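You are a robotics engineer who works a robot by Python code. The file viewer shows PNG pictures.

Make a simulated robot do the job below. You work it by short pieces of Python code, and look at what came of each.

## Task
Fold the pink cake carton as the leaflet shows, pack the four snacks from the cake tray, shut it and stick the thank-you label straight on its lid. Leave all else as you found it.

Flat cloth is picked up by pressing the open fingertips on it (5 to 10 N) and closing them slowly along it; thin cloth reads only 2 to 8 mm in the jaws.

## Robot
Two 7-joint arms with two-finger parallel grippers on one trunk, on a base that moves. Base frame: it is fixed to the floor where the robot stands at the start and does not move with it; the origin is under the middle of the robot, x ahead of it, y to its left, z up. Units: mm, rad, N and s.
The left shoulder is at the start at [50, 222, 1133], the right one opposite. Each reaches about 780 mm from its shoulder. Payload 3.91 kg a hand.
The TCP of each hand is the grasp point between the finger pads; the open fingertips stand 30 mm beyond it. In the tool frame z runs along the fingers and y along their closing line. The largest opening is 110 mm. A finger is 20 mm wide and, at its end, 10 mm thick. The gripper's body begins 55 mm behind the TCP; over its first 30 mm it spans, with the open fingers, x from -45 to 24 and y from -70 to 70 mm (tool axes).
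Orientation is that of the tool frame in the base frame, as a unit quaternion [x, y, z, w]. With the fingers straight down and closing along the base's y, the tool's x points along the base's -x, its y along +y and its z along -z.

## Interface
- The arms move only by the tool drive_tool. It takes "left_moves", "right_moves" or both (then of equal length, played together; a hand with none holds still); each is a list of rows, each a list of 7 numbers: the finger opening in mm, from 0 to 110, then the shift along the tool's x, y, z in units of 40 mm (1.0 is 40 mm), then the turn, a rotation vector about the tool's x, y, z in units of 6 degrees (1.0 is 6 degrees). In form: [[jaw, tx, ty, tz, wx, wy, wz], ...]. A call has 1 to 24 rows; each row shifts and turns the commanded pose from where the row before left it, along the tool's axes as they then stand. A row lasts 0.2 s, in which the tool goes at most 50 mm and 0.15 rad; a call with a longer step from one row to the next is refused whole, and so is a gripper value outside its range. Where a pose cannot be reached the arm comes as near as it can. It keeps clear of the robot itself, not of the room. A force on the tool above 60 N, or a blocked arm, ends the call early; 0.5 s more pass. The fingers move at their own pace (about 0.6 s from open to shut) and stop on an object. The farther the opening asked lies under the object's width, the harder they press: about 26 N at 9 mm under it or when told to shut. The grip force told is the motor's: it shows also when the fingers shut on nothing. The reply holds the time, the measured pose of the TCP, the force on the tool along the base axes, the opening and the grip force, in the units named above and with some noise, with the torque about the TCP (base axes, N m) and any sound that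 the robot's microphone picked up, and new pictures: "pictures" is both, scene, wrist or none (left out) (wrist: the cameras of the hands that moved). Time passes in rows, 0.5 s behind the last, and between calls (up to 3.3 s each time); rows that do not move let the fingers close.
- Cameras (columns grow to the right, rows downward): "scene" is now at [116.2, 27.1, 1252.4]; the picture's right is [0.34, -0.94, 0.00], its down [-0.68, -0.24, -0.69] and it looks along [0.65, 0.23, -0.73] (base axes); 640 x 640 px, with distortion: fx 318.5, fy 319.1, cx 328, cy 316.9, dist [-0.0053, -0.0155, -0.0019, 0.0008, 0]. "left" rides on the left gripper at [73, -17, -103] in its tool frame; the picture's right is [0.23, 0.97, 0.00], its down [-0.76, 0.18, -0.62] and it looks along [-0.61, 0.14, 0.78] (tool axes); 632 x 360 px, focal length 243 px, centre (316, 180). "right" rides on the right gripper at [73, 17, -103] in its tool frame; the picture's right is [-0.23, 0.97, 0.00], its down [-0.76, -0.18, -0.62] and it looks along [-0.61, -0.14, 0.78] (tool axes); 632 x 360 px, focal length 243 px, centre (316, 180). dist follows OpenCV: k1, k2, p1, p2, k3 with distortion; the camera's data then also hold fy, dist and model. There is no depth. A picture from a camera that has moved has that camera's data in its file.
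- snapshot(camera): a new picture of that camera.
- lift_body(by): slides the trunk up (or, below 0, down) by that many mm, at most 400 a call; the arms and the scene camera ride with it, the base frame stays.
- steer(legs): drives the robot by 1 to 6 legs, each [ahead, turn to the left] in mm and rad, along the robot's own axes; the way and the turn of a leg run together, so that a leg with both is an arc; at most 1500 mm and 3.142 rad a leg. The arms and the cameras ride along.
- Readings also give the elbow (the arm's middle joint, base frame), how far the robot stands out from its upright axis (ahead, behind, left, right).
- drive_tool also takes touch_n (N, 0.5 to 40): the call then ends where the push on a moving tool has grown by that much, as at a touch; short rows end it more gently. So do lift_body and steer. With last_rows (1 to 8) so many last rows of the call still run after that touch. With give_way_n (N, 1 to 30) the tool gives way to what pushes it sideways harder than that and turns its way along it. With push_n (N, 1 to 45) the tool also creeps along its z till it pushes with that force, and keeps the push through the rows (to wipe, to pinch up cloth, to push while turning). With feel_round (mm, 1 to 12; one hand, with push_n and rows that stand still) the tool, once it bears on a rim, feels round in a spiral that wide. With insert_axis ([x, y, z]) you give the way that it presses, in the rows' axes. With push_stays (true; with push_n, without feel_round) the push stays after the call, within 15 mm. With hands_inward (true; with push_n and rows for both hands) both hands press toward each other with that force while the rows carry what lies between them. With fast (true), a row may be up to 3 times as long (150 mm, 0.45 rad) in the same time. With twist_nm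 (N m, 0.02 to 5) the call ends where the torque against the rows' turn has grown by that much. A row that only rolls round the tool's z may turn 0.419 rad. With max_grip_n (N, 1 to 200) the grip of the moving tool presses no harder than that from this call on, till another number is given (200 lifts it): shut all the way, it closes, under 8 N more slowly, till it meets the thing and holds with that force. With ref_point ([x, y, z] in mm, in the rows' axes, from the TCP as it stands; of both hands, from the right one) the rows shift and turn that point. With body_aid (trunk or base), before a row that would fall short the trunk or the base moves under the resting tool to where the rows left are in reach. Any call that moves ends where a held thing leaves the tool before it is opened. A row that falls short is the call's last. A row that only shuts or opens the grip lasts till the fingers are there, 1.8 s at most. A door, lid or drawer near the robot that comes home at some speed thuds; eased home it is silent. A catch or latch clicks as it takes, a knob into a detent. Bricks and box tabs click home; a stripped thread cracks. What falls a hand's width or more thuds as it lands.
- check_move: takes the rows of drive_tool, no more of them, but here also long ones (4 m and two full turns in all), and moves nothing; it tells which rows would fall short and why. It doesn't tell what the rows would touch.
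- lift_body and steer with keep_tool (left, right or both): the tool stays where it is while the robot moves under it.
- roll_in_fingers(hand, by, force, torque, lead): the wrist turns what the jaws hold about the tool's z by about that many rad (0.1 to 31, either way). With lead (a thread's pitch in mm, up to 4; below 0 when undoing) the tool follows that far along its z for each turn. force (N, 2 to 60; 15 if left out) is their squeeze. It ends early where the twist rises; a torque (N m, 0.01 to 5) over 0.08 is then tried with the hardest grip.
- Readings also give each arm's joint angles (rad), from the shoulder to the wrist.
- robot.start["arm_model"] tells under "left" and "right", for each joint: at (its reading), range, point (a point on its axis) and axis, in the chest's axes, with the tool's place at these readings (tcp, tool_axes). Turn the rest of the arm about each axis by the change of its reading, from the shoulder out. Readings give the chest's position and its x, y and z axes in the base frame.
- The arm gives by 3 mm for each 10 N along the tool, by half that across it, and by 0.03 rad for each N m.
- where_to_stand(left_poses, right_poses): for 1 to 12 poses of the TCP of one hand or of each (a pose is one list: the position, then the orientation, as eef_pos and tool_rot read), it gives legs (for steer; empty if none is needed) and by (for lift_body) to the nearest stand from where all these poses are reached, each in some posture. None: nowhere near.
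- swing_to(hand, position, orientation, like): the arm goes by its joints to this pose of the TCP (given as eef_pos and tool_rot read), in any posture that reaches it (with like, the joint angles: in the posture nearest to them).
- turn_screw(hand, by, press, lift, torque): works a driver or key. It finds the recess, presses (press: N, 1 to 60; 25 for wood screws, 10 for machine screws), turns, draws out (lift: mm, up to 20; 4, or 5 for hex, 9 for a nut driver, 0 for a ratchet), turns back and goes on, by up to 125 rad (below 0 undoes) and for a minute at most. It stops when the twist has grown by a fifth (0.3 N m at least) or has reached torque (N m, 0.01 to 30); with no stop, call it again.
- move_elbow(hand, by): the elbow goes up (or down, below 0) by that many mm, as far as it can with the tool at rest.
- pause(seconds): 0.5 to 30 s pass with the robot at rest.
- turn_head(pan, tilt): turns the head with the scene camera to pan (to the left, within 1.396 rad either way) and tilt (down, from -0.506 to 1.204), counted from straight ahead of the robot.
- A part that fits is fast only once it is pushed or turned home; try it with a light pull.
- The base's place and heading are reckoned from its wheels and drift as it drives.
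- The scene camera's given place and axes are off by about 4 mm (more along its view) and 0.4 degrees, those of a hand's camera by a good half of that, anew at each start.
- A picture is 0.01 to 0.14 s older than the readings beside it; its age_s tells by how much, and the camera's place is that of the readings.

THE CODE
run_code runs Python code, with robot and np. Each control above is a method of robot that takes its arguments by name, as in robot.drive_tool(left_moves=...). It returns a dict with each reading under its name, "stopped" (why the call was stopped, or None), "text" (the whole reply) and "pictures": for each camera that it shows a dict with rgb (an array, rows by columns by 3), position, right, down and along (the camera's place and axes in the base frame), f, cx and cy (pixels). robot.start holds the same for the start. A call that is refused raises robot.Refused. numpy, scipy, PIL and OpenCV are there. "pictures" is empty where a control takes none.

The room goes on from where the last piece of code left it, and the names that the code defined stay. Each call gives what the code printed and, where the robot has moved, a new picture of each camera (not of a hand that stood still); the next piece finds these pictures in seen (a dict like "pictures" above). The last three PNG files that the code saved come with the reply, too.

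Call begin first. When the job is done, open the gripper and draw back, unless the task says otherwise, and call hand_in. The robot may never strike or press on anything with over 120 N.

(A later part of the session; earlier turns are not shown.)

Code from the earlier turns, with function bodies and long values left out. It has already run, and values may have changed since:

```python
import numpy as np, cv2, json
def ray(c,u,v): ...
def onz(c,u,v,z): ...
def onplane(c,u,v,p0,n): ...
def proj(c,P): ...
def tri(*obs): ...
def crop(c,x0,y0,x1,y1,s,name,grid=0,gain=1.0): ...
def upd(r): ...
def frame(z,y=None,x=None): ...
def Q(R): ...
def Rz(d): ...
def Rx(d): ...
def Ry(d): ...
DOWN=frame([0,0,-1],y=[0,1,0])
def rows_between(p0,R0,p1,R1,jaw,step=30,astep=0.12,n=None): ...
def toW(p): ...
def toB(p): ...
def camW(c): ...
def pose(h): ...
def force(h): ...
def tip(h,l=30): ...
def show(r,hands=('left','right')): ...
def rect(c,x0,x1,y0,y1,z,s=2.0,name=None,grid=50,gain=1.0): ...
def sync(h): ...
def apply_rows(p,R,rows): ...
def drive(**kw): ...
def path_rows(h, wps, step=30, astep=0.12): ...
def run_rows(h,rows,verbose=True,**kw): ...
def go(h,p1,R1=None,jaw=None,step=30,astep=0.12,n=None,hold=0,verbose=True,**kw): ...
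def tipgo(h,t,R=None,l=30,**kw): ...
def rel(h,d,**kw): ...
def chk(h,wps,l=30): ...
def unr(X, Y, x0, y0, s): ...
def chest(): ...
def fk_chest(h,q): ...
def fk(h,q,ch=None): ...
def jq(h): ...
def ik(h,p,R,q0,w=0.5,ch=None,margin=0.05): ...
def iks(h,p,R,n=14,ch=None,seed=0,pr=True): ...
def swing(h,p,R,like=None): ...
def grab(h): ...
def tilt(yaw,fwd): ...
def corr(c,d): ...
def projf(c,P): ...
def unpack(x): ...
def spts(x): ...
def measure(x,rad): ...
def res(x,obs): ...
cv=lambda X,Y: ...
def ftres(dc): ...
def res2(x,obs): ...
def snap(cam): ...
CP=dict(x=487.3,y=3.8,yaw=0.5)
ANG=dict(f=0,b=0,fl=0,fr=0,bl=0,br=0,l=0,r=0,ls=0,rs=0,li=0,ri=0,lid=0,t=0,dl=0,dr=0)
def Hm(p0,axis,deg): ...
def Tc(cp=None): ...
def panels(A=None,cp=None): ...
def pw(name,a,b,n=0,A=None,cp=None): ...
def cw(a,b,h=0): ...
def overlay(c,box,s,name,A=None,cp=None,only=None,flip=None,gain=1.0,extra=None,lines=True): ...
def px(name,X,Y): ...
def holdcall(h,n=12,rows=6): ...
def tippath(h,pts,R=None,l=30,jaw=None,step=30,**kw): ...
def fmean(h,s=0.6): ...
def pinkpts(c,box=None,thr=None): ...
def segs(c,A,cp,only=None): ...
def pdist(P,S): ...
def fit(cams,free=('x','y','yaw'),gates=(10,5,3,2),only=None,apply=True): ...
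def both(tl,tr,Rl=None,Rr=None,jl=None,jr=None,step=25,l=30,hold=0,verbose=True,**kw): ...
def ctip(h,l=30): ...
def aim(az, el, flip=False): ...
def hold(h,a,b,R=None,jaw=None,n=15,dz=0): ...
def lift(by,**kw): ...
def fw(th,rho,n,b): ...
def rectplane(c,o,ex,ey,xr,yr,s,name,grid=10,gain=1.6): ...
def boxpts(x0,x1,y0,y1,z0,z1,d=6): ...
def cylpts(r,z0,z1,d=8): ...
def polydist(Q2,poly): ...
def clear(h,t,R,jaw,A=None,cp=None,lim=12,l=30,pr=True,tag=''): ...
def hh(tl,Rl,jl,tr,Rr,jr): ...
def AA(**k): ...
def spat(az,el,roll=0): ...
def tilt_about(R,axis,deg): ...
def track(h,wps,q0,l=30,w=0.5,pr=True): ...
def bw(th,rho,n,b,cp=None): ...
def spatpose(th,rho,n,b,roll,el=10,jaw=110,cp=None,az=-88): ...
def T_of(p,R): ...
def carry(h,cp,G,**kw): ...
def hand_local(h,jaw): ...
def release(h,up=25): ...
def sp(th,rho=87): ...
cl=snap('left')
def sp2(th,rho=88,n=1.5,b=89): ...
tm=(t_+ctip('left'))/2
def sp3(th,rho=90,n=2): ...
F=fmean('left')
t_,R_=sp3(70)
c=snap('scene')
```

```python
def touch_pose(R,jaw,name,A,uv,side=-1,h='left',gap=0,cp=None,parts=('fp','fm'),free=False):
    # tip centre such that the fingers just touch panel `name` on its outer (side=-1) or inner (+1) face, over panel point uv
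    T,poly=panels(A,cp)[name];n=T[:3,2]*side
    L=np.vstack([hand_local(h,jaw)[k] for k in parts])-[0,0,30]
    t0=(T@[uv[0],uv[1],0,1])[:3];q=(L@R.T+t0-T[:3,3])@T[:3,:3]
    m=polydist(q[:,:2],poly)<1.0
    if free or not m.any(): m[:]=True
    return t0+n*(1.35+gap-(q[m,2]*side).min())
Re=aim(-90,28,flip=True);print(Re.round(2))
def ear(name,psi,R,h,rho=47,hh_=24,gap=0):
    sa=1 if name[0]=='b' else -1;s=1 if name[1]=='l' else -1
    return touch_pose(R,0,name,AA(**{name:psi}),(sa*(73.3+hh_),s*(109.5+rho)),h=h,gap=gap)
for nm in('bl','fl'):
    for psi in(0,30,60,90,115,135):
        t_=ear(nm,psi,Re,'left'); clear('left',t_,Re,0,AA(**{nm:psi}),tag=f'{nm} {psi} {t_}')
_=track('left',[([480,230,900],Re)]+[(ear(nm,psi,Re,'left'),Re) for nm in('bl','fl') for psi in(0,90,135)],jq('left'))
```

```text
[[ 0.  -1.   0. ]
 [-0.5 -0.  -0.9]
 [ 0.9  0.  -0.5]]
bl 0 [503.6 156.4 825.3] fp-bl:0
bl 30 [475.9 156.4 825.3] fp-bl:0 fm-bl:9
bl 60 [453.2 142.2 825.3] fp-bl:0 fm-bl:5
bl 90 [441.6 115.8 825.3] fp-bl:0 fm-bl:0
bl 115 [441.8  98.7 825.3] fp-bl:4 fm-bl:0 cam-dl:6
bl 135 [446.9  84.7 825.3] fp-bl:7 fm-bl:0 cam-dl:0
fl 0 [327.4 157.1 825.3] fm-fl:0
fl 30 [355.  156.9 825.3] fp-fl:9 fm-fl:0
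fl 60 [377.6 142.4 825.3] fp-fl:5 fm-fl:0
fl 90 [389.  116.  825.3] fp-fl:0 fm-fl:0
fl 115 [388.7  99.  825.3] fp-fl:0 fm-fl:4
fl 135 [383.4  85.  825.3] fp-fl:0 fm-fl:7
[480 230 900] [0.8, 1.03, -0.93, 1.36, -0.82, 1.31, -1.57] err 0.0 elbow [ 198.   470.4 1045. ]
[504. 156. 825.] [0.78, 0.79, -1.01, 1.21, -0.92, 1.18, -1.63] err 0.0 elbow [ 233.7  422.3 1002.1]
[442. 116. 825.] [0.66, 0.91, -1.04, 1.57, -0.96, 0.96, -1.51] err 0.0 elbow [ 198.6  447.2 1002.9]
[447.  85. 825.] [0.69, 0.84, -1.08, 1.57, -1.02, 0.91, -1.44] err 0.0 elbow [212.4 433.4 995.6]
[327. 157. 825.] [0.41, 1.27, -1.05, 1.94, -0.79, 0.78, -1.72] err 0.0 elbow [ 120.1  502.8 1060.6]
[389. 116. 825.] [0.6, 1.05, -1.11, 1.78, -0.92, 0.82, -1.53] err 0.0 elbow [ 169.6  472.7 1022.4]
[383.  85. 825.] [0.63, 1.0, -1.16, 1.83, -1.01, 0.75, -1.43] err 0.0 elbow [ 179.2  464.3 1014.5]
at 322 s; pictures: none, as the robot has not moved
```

```python
def earR(nm,psi):
    s=1 if nm[1]=='l' else -1;sa=1 if nm[0]=='b' else -1
    return aim(-s*(90-sa*np.interp(psi,[50,110],[0,14 if sa>0 else 5])),24,flip=True)
def earpath(nm,psis,h,gap=0): return [(ear(nm,p_,earR(nm,p_),h,gap=gap),earR(nm,p_)) for p_ in psis]
for (t_,R_),p_ in zip(earpath('bl',(0,60,100,120,138),'left'),(0,60,100,120,138)): clear('left',t_,R_,0,AA(bl=p_),tag=str(p_))
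R0=earR('bl',0);t0=ear('bl',0,R0,'left',gap=10)
r=tippath('left',[([480,225,915],R0,0),(t0+[0,60,15],R0,0),(t0,R0,0)],verbose=False)
r=tippath('left',earpath('bl',(0,12,24,36,48,60,72,84,96,108,118,127,135),'left'));print(fmean('left'))
c=snap('scene');ANG['bl']=132
overlay(c,(170,260,370,440),7,'a.png')
r=tippath('left',earpath('bl',(120,100,80,70),'left'),verbose=False)
r=rel('left',[0,45,10])
c=snap('scene');cl=snap('left');ANG['bl']=90
overlay(c,(170,260,370,440),7,'b.png');overlay(cl,(0,0,632,260),2.4,'c.png',flip=False);
```

```text
0 fp-bl:0
60 fp-bl:0 fm-bl:6
100 fp-bl:0 fm-bl:0
120 fp-bl:3 fm-bl:0
138 fp-bl:6 fm-bl:0
t=327.3 stopped=None
 left: p=[440.9 109.7 837.5] tip=[447.5  83.1 825.2] z=[0.22, -0.88, -0.41] y=[-0.97, -0.24, 0.0] F=[ 0.4  2.  -0.3] open=0.0 g=20.7
[-0.4  2.3 -0.5]
t=329.9 stopped=None
 left: p=[445.2 206.4 847.5] tip=[447.4 179.1 835.4] z=[0.07, -0.91, -0.4] y=[-1.0, -0.08, 0.0] F=[-0.4 -0.8 -0.6] open=0.0 g=20.4
at 330 s; pictures: scene, left, a.png, b.png, c.png
```

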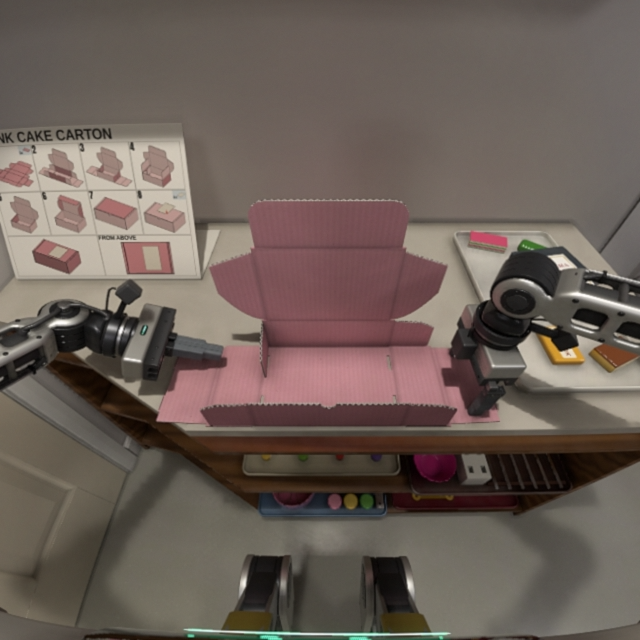

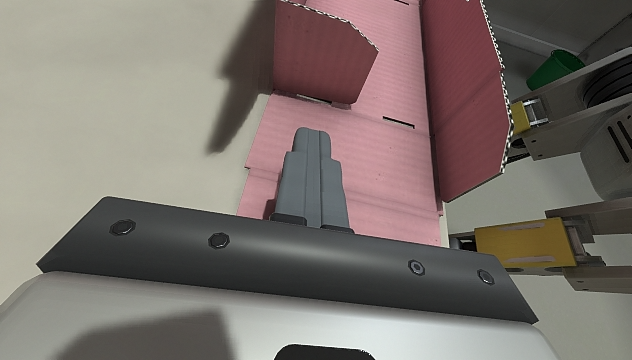

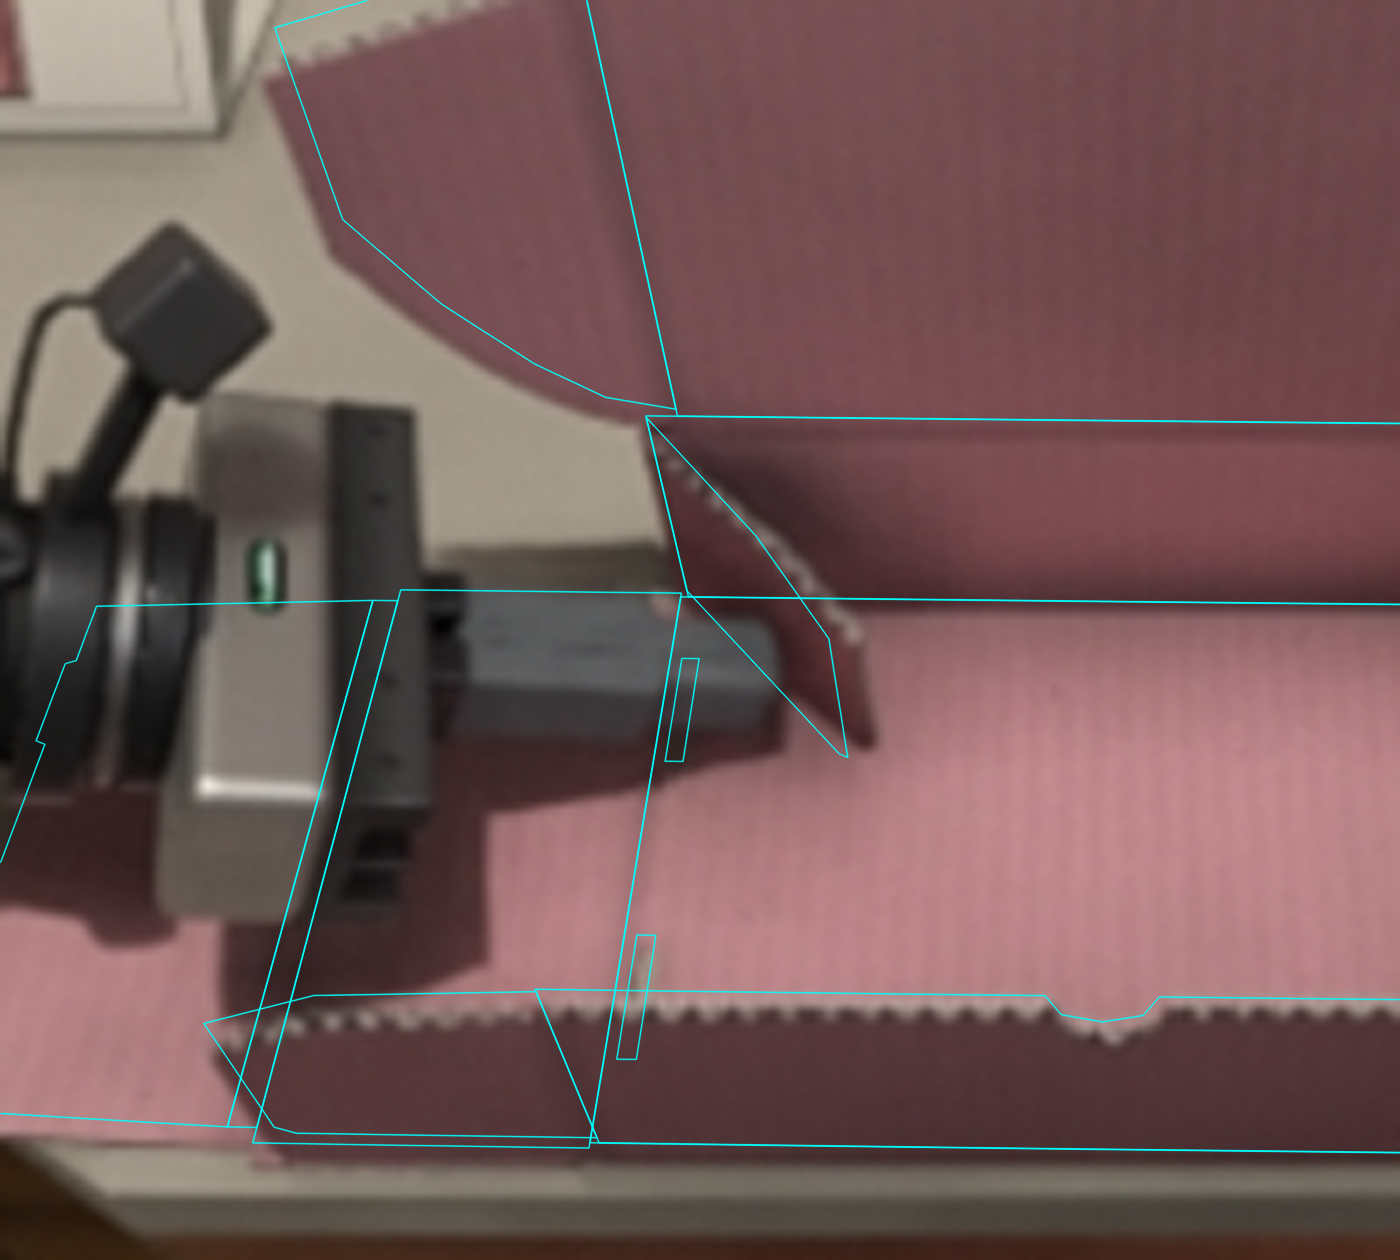

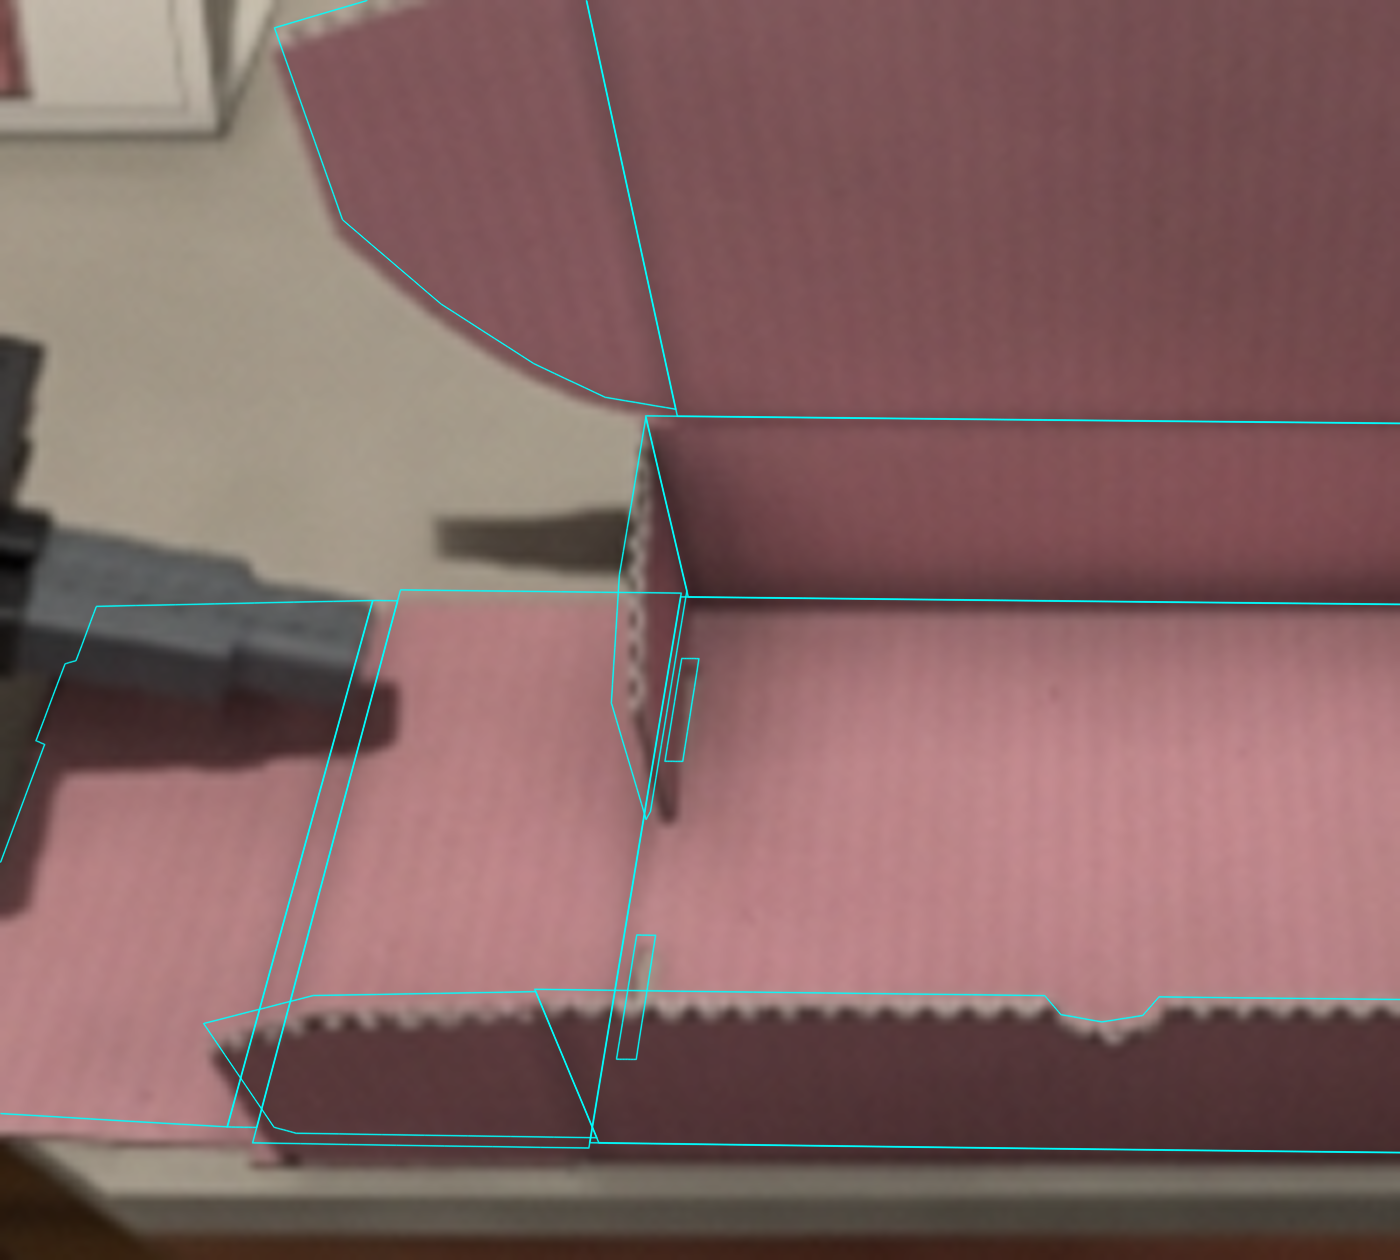

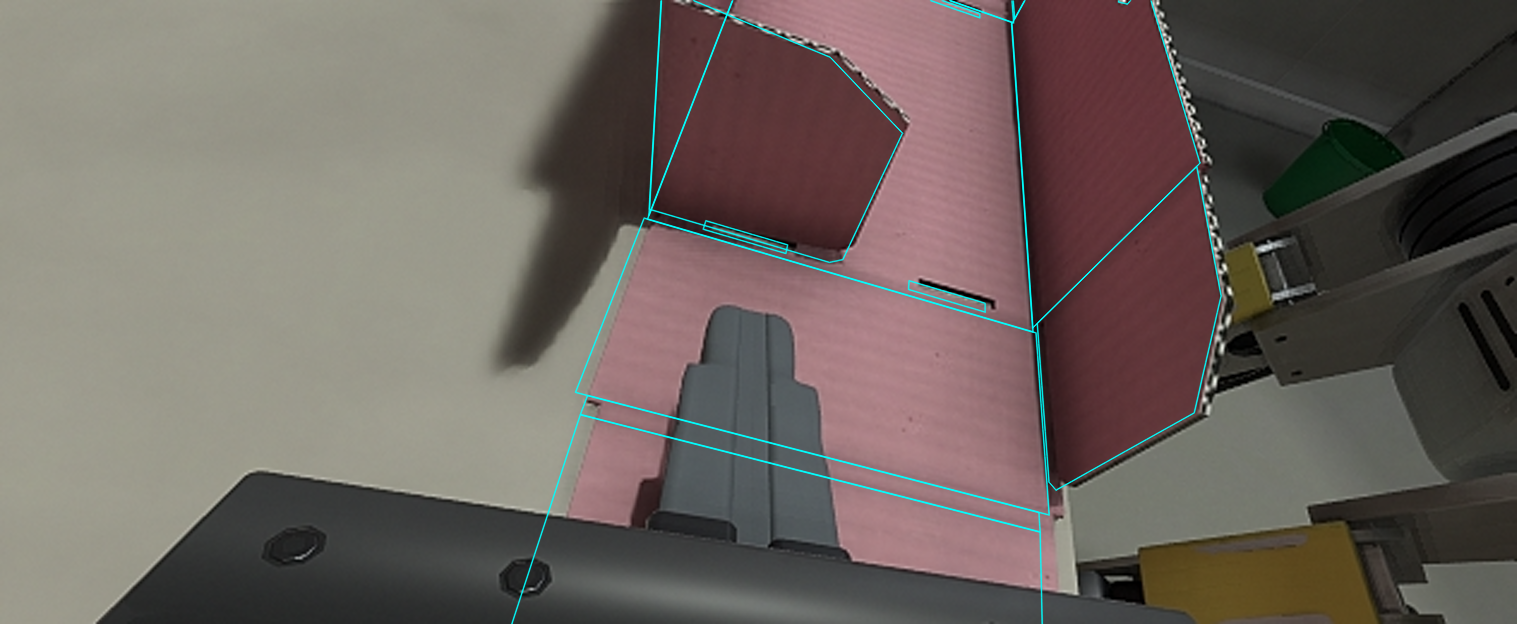

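```python
ANG['bl']=95;fit([c],('x','y','yaw','b','f'),gates=(5,3,2))
R0=earR('fl',0);t0=ear('fl',0,R0,'left',gap=10)
r=tippath('left',[([430,215,850],R0,0),([340,215,850],R0,0),(t0+[0,40,10],R0,0),(t0,R0,0)],verbose=False)
r=tippath('left',earpath('fl',(0,12,24,36,48,60,72,84,96,108,118,126,131),'left'));print(fmean('left'))
c=snap('scene');ANG['fl']=132
overlay(c,(170,260,370,440),7,'a.png')
r=tippath('left',earpath('fl',(120,100,80,70),'left'),verbose=False)
r=tipgo('left',[415,190,850],aim(-90,30,flip=True))
c=snap('scene');cl=snap('left');ANG['fl']=92;fit([c],('x','y','yaw','b','f'),gates=(5,3,2))
overlay(c,(170,260,370,440),7,'b.png');overlay(cl,(0,0,632,260),2.4,'c.png',flip=False);
```

```text
{'x': 412.1, 'y': -0.1, 'yaw': 0.5, 'b': 89.6, 'f': 90.0} n [1013] of [2607] med 0.45
t=335.3 stopped=None
 left: p=[383.7 113.9 836.7] tip=[381.2  86.7 824.5] z=[-0.08, -0.91, -0.41] y=[-1.0, 0.09, 0.0] F=[0.2 2.2 0.6] open=0.0 g=20.8
[1.1 0.9 0. ]
t=338.6 stopped=None
 left: p=[413.9 214.6 865.9] tip=[414.1 188.6 851. ] z=[0.01, -0.87, -0.5] y=[-1.0, -0.0, -0.0] F=[ 0.  -0.6 -0.3] open=0.0 g=21.1
{'x': 416.9, 'y': 0.5, 'yaw': -0.5, 'b': 89.6, 'f': 86.5} n [1074] of [2688] med 0.39
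at 339 s; pictures: scene, left, a.png, b.png, c.png
```

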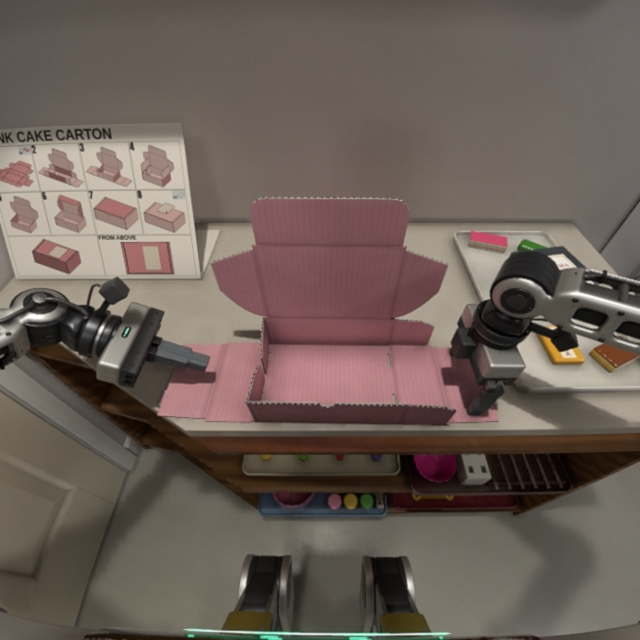

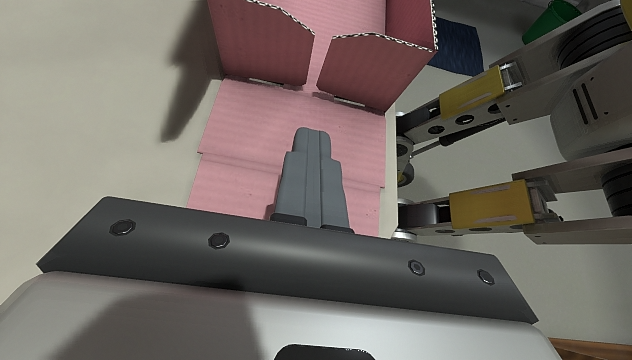

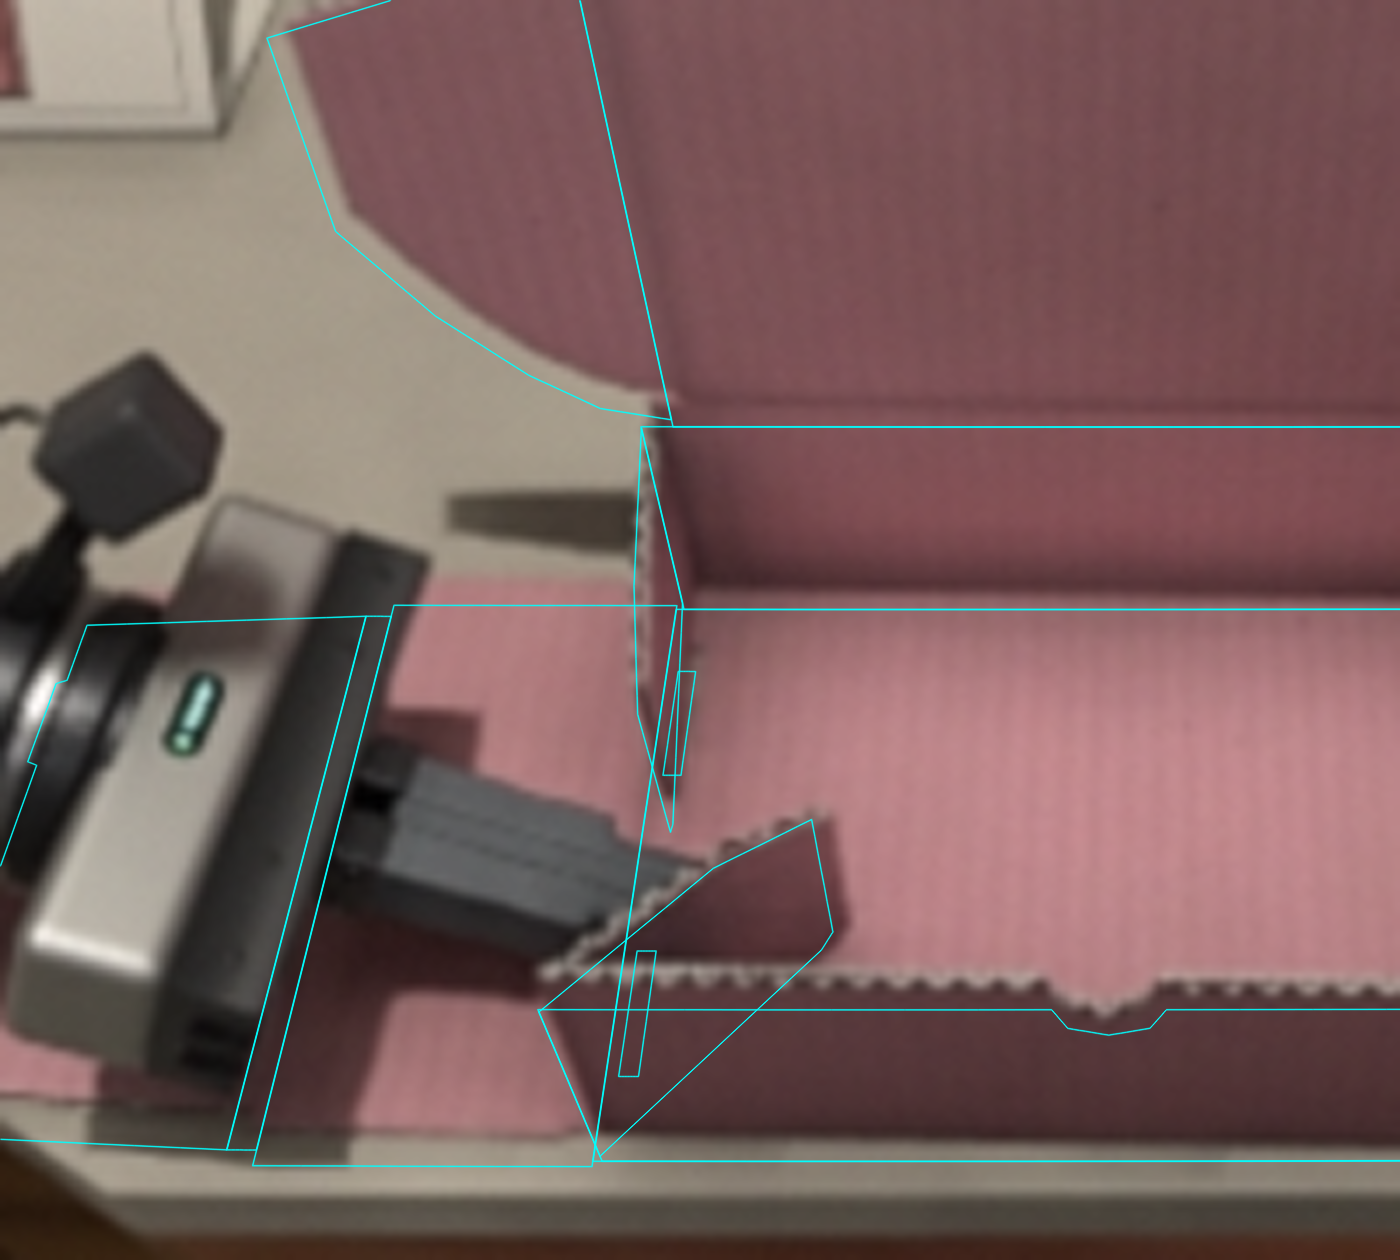

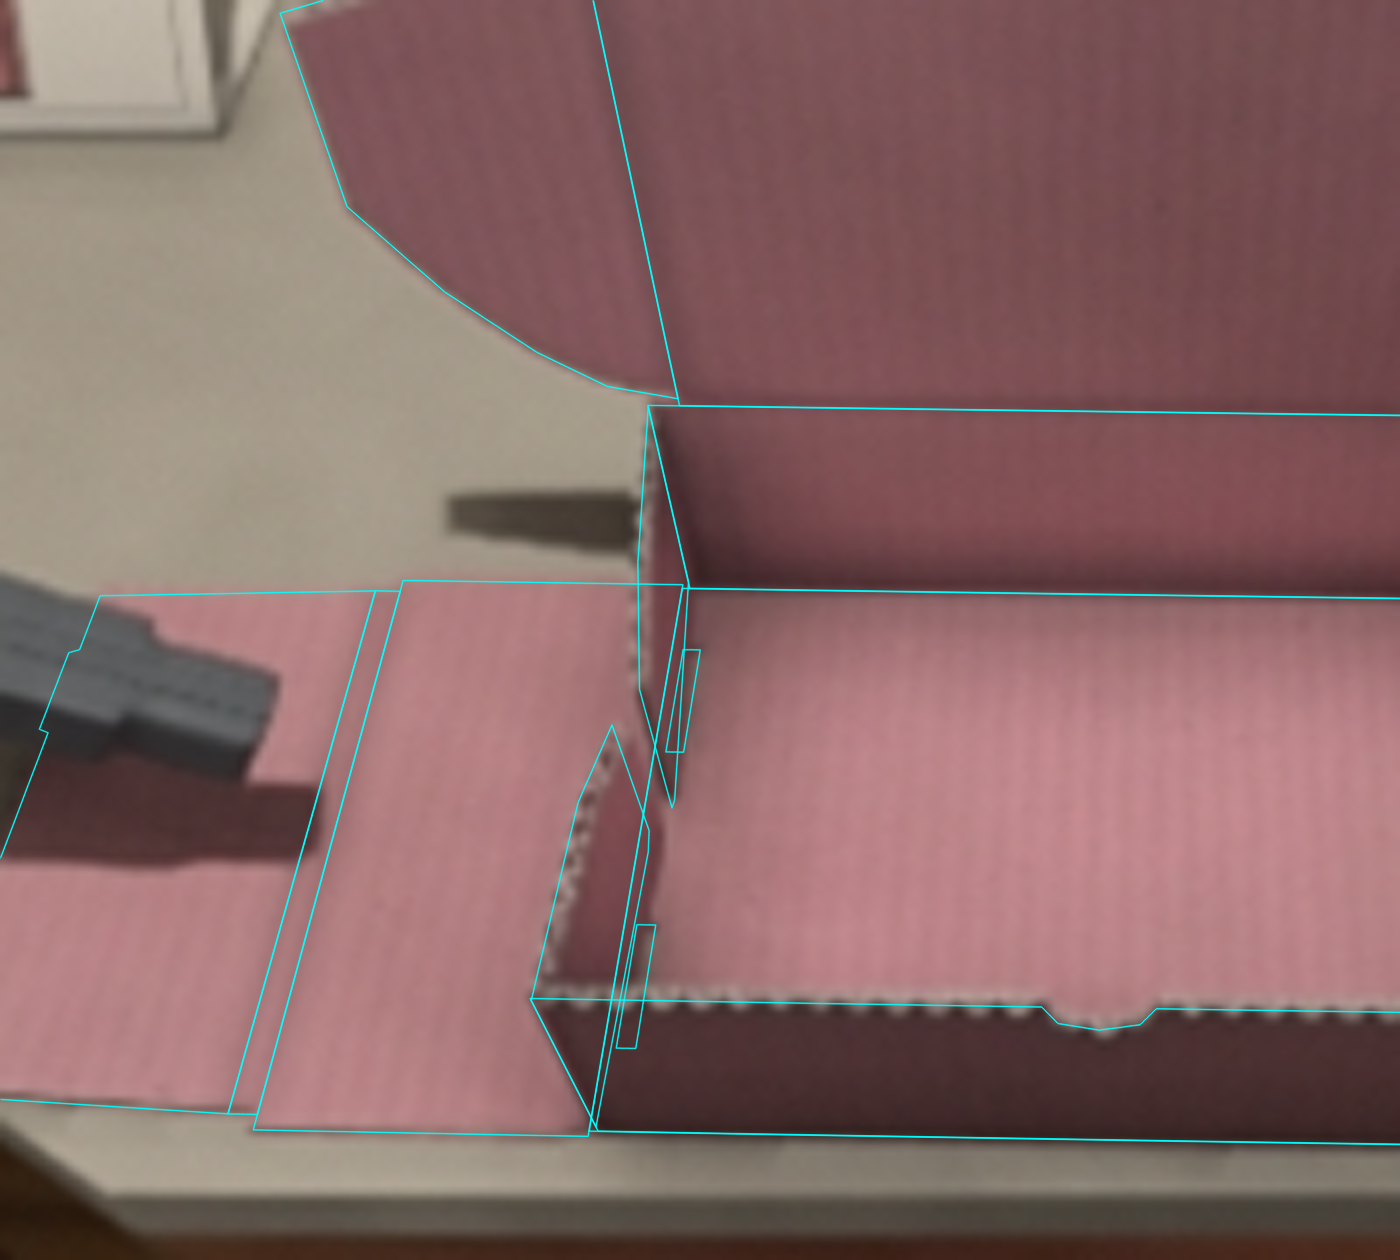

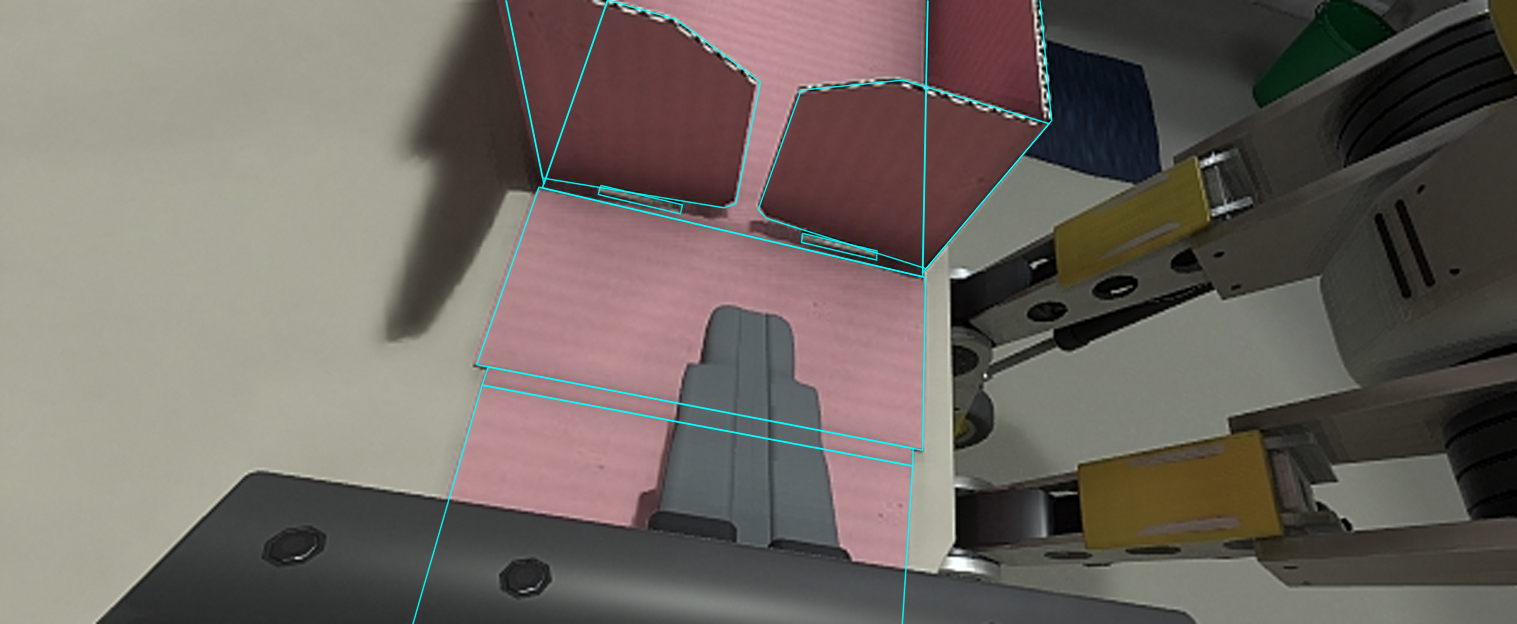

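```python
ANG['fl']=94
Rlh=aim(-90,60,flip=True)
clear('left',cw(0,222,6),Rlh,100)
r=tipgo('left',[415,222,860],Rlh,jaw=100,verbose=False)
release('right',50)
def hold(h,a,b,R=None,jaw=None,n=15,dz=0):
    R=Rz(CP['yaw'])@DOWN if R is None else R
    low=10*abs(R[2,0])
    tipgo(h,cw(a,b,25+low+dz),R,jaw=jaw,verbose=False); tipgo(h,cw(a,b,5+low+dz),R,verbose=False)
    return holdcall(h,n,5)
def earR(nm,psi):
    s=1 if nm[1]=='l' else -1;sa=1 if nm[0]=='b' else -1
    return aim(-s*(90-sa*np.interp(psi,[50,110],[0,22 if sa>0 else 5])),43)
for nm in('br','fr'):
    for (t_,R_),p_ in zip(earpath(nm,(0,30,60,100,120,135),'right'),(0,30,60,100,120,135)): clear('right',t_,R_,0,AA(**{nm:p_}),tag=nm+str(p_))
chk('right',[([480,-230,860],earR('br',0))]+earpath('br',(0,60,135),'right')+earpath('fr',(0,60,135),'right'))
```

```text
fp-table:1 fp-li:-1 fm-table:1 fm-li:-1
br0 fp-br:0 cam-tray:13
br30 fp-br:0 fm-br:9 cam-tray:13
br60 fp-br:0 fm-br:6 cam-tray:13
br100 fp-br:0 fm-br:2
br120 fp-br:2 fm-br:0
br135 fp-br:4 fm-br:0 body-dr:8
fr0 fm-fr:0
fr30 fp-fr:9 fm-fr:0
fr60 fp-fr:5 fm-fr:0 cam-tray:20
fr100 fp-fr:0 fm-fr:1
fr120 fp-fr:0 fm-fr:4
fr135 fp-fr:0 fm-fr:7
every row is in reach
at 342 s; pictures: scene, right, left
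```

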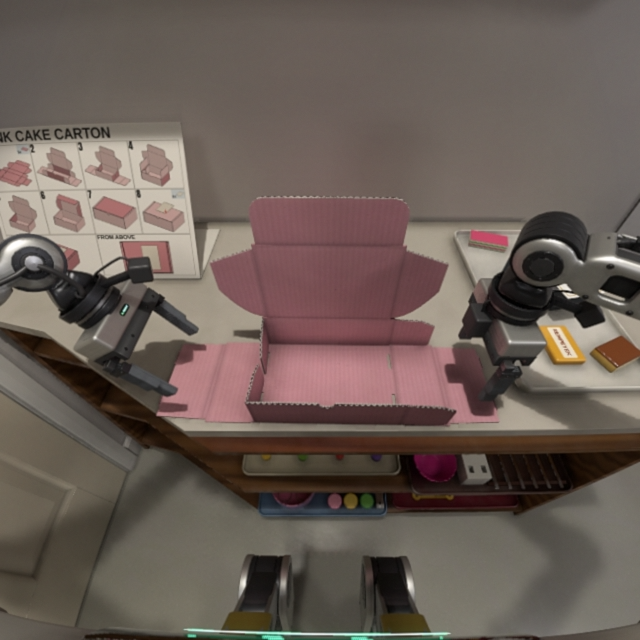

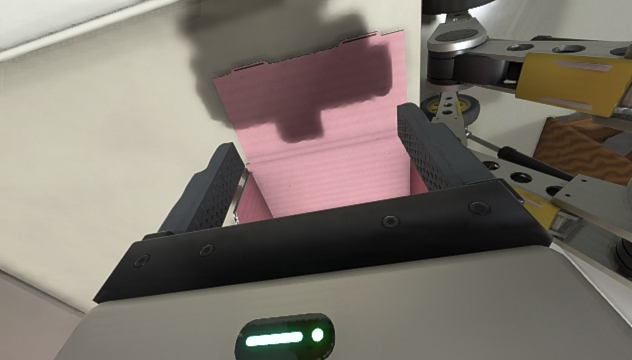

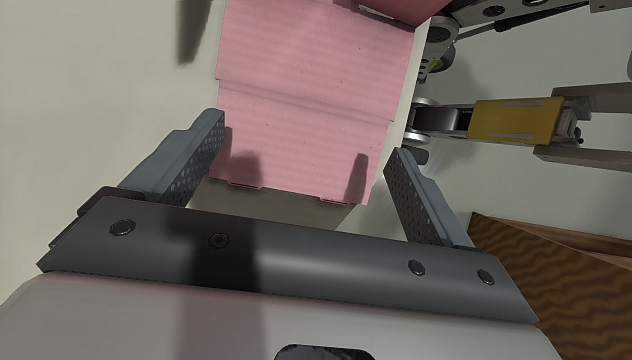

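```python
Rlh=aim(-90,90,flip=True)
clear('left',cw(0,215,4),Rlh,100)
r=hold('left',0,212,R=Rlh,jaw=100,n=30)
def earR(nm,psi):
    s=1 if nm[1]=='l' else -1;sa=1 if nm[0]=='b' else -1
    return aim(-s*(90-sa*np.interp(psi,[50,110],[0,24 if sa>0 else 5])),np.interp(psi,[60,110],[48,42]))
c=snap('scene');fit([c],('x','y','yaw','b','f'),gates=(5,3,2))
R0=earR('br',0);t0=ear('br',0,R0,'right',gap=10)
clear('right',t0,R0,0);clear('right',t0+[0,-50,35],R0,0)
r=tippath('right',[([470,-215,880],R0,0),(t0+[0,-50,35],R0,0),(t0,R0,0)],verbose=False)
r=tippath('right',earpath('br',(0,12,24,36,48,60,72,84,96,108,118,126,131),'right'));print(fmean('right'))
c=snap('scene');ANG['br']=132
overlay(c,(290,260,490,440),7,'a.png')
r=tippath('right',earpath('br',(120,100,80,70),'right'),verbose=False)
r=rel('right',[0,-35,25])
c=snap('scene');cl=snap('right');ANG['br']=92;fit([c],('x','y','yaw','b','f'),gates=(5,3,2))
overlay(c,(290,260,490,440),7,'b.png');
```

```text
fp-table:4 fp-li:2 fm-table:4 fm-li:2
t=345.5 stopped=None
 left: p=[418.  212.4 832.5] tip=[418.1 212.5 802.5] z=[0.0, 0.0, -1.0] y=[-1.0, 0.0, -0.0] F=[-2.9  4.  30.5] open=100.7 g=0.1
{'x': 416.7, 'y': -0.2, 'yaw': -0.5, 'b': 89.6, 'f': 86.5} n [1070] of [2816] med 0.4
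 fp-br:10
 cam-disp:6
t=351.9 stopped=None
 right: p=[ 436.9 -109.5  845.8] tip=[446.  -89.1 825.8] z=[0.3, 0.68, -0.67] y=[-0.92, 0.4, -0.01] F=[-0.5 -0.9 -0.1] open=0.3 g=20.4
[ 0.4 -0.3 -0.1]
t=354.8 stopped=None
 right: p=[ 444.7 -193.1  872.4] tip=[ 447.8 -172.6  850.6] z=[0.1, 0.68, -0.73] y=[-0.99, 0.14, -0.0] F=[-0.2  0.4  0.2] open=0.3 g=20.3
{'x': 416.4, 'y': -0.3, 'yaw': -0.5, 'b': 91.0, 'f': 86.4} n [1068] of [2615] med 0.38
at 355 s; pictures: scene, right, left, a.png, b.png
```

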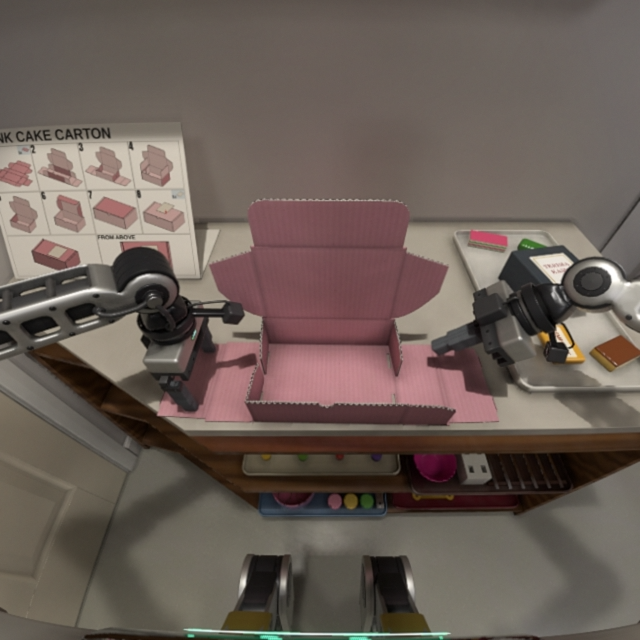

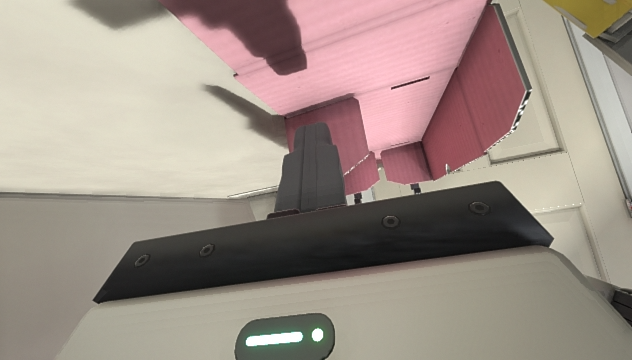

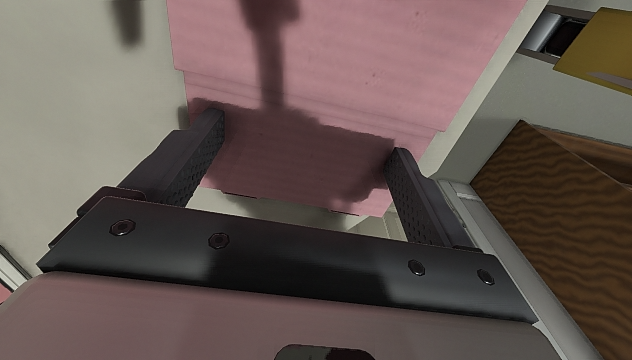

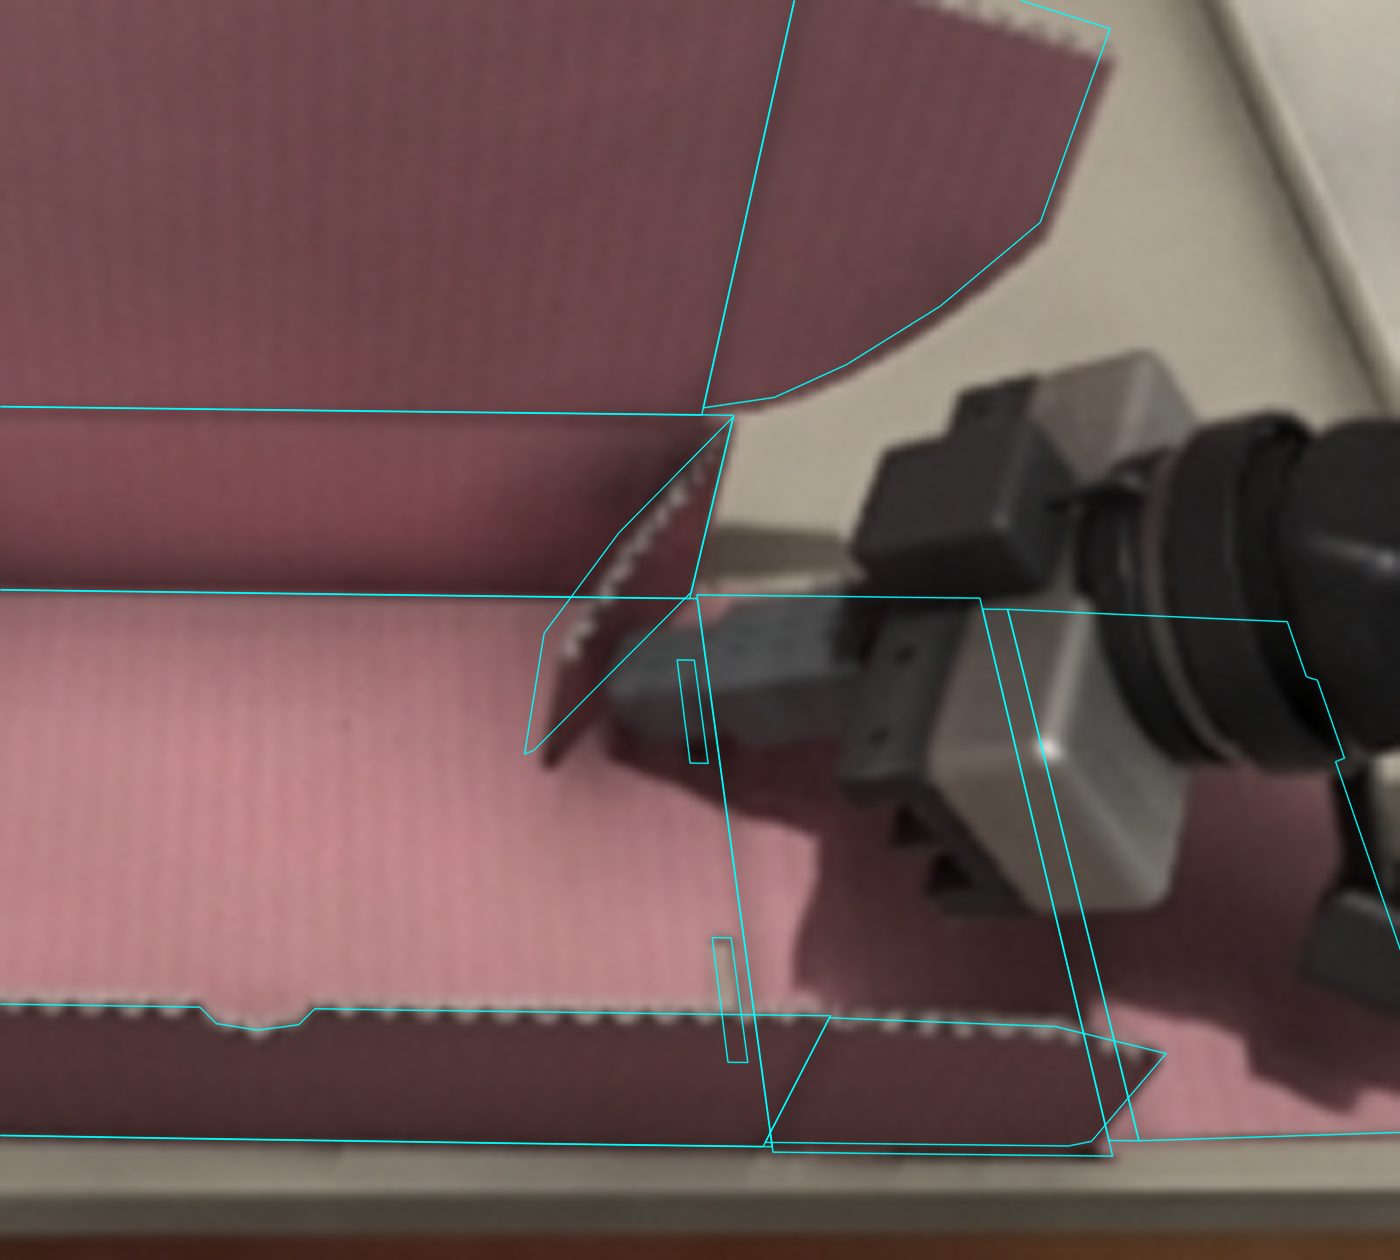

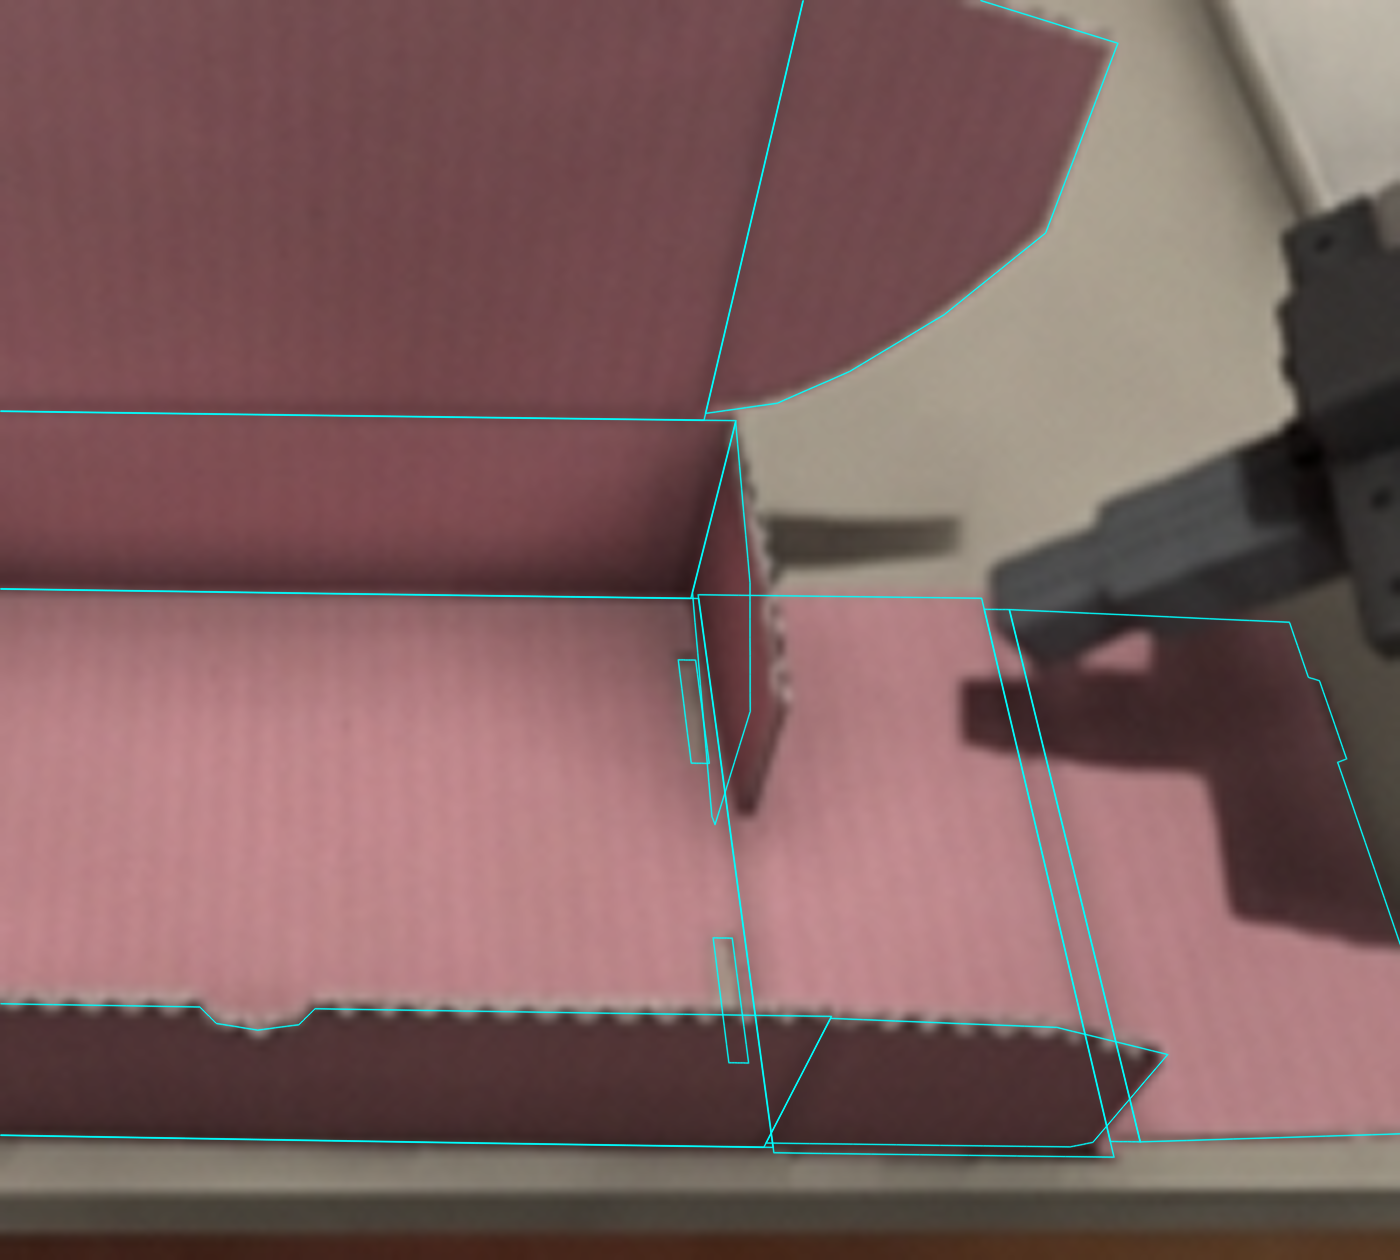

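```python
r=tippath('right',earpath('br',(75,90,105,120,132,140),'right'),verbose=False)
r=tippath('right',earpath('br',(120,100,80,70),'right'),verbose=False)
R0=earR('fr',0);t0=ear('fr',0,R0,'right',gap=10)
r=tippath('right',[([430,-200,860],R0,0),([400,-210,865],R0,0),([335,-210,860],R0,0),(t0+[0,-30,15],R0,0),(t0,R0,0)],verbose=False)
r=tippath('right',earpath('fr',(0,12,24,36,48,60,72,84,96,108,118,128,136),'right'));print(fmean('right'))
c=snap('scene');ANG['fr']=132
overlay(c,(290,260,490,440),7,'a.png')
r=tippath('right',earpath('fr',(120,100,80,70),'right'),verbose=False)
r=tipgo('right',[415,-175,860],aim(90,65))
c=snap('scene');cl=snap('right');ANG['fr']=92;fit([c],('x','y','yaw','b','f'),gates=(5,3,2))
overlay(c,(290,260,490,440),7,'b.png');overlay(cl,(0,0,632,260),2.4,'c.png');
```

```text
t=363.9 stopped=None
 right: p=[ 383.4 -107.9  847.7] tip=[381.5 -85.8 827.6] z=[-0.06, 0.74, -0.67] y=[-1.0, -0.09, -0.0] F=[ 0.3 -2.6  0.1] open=0.3 g=19.9
[-0.1 -2.7  0.1]
t=367.4 stopped=None
 right: p=[ 413.4 -186.   885.6] tip=[ 413.4 -173.4  858.4] z=[0.0, 0.42, -0.91] y=[-1.0, 0.0, 0.0] F=[-0.7 -0.  -0.3] open=0.3 g=20.2
{'x': 416.8, 'y': -0.2, 'yaw': -0.5, 'b': 89.0, 'f': 86.8} n [1058] of [2590] med 0.41
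at 367 s; pictures: scene, right, a.png, b.png, c.png
```

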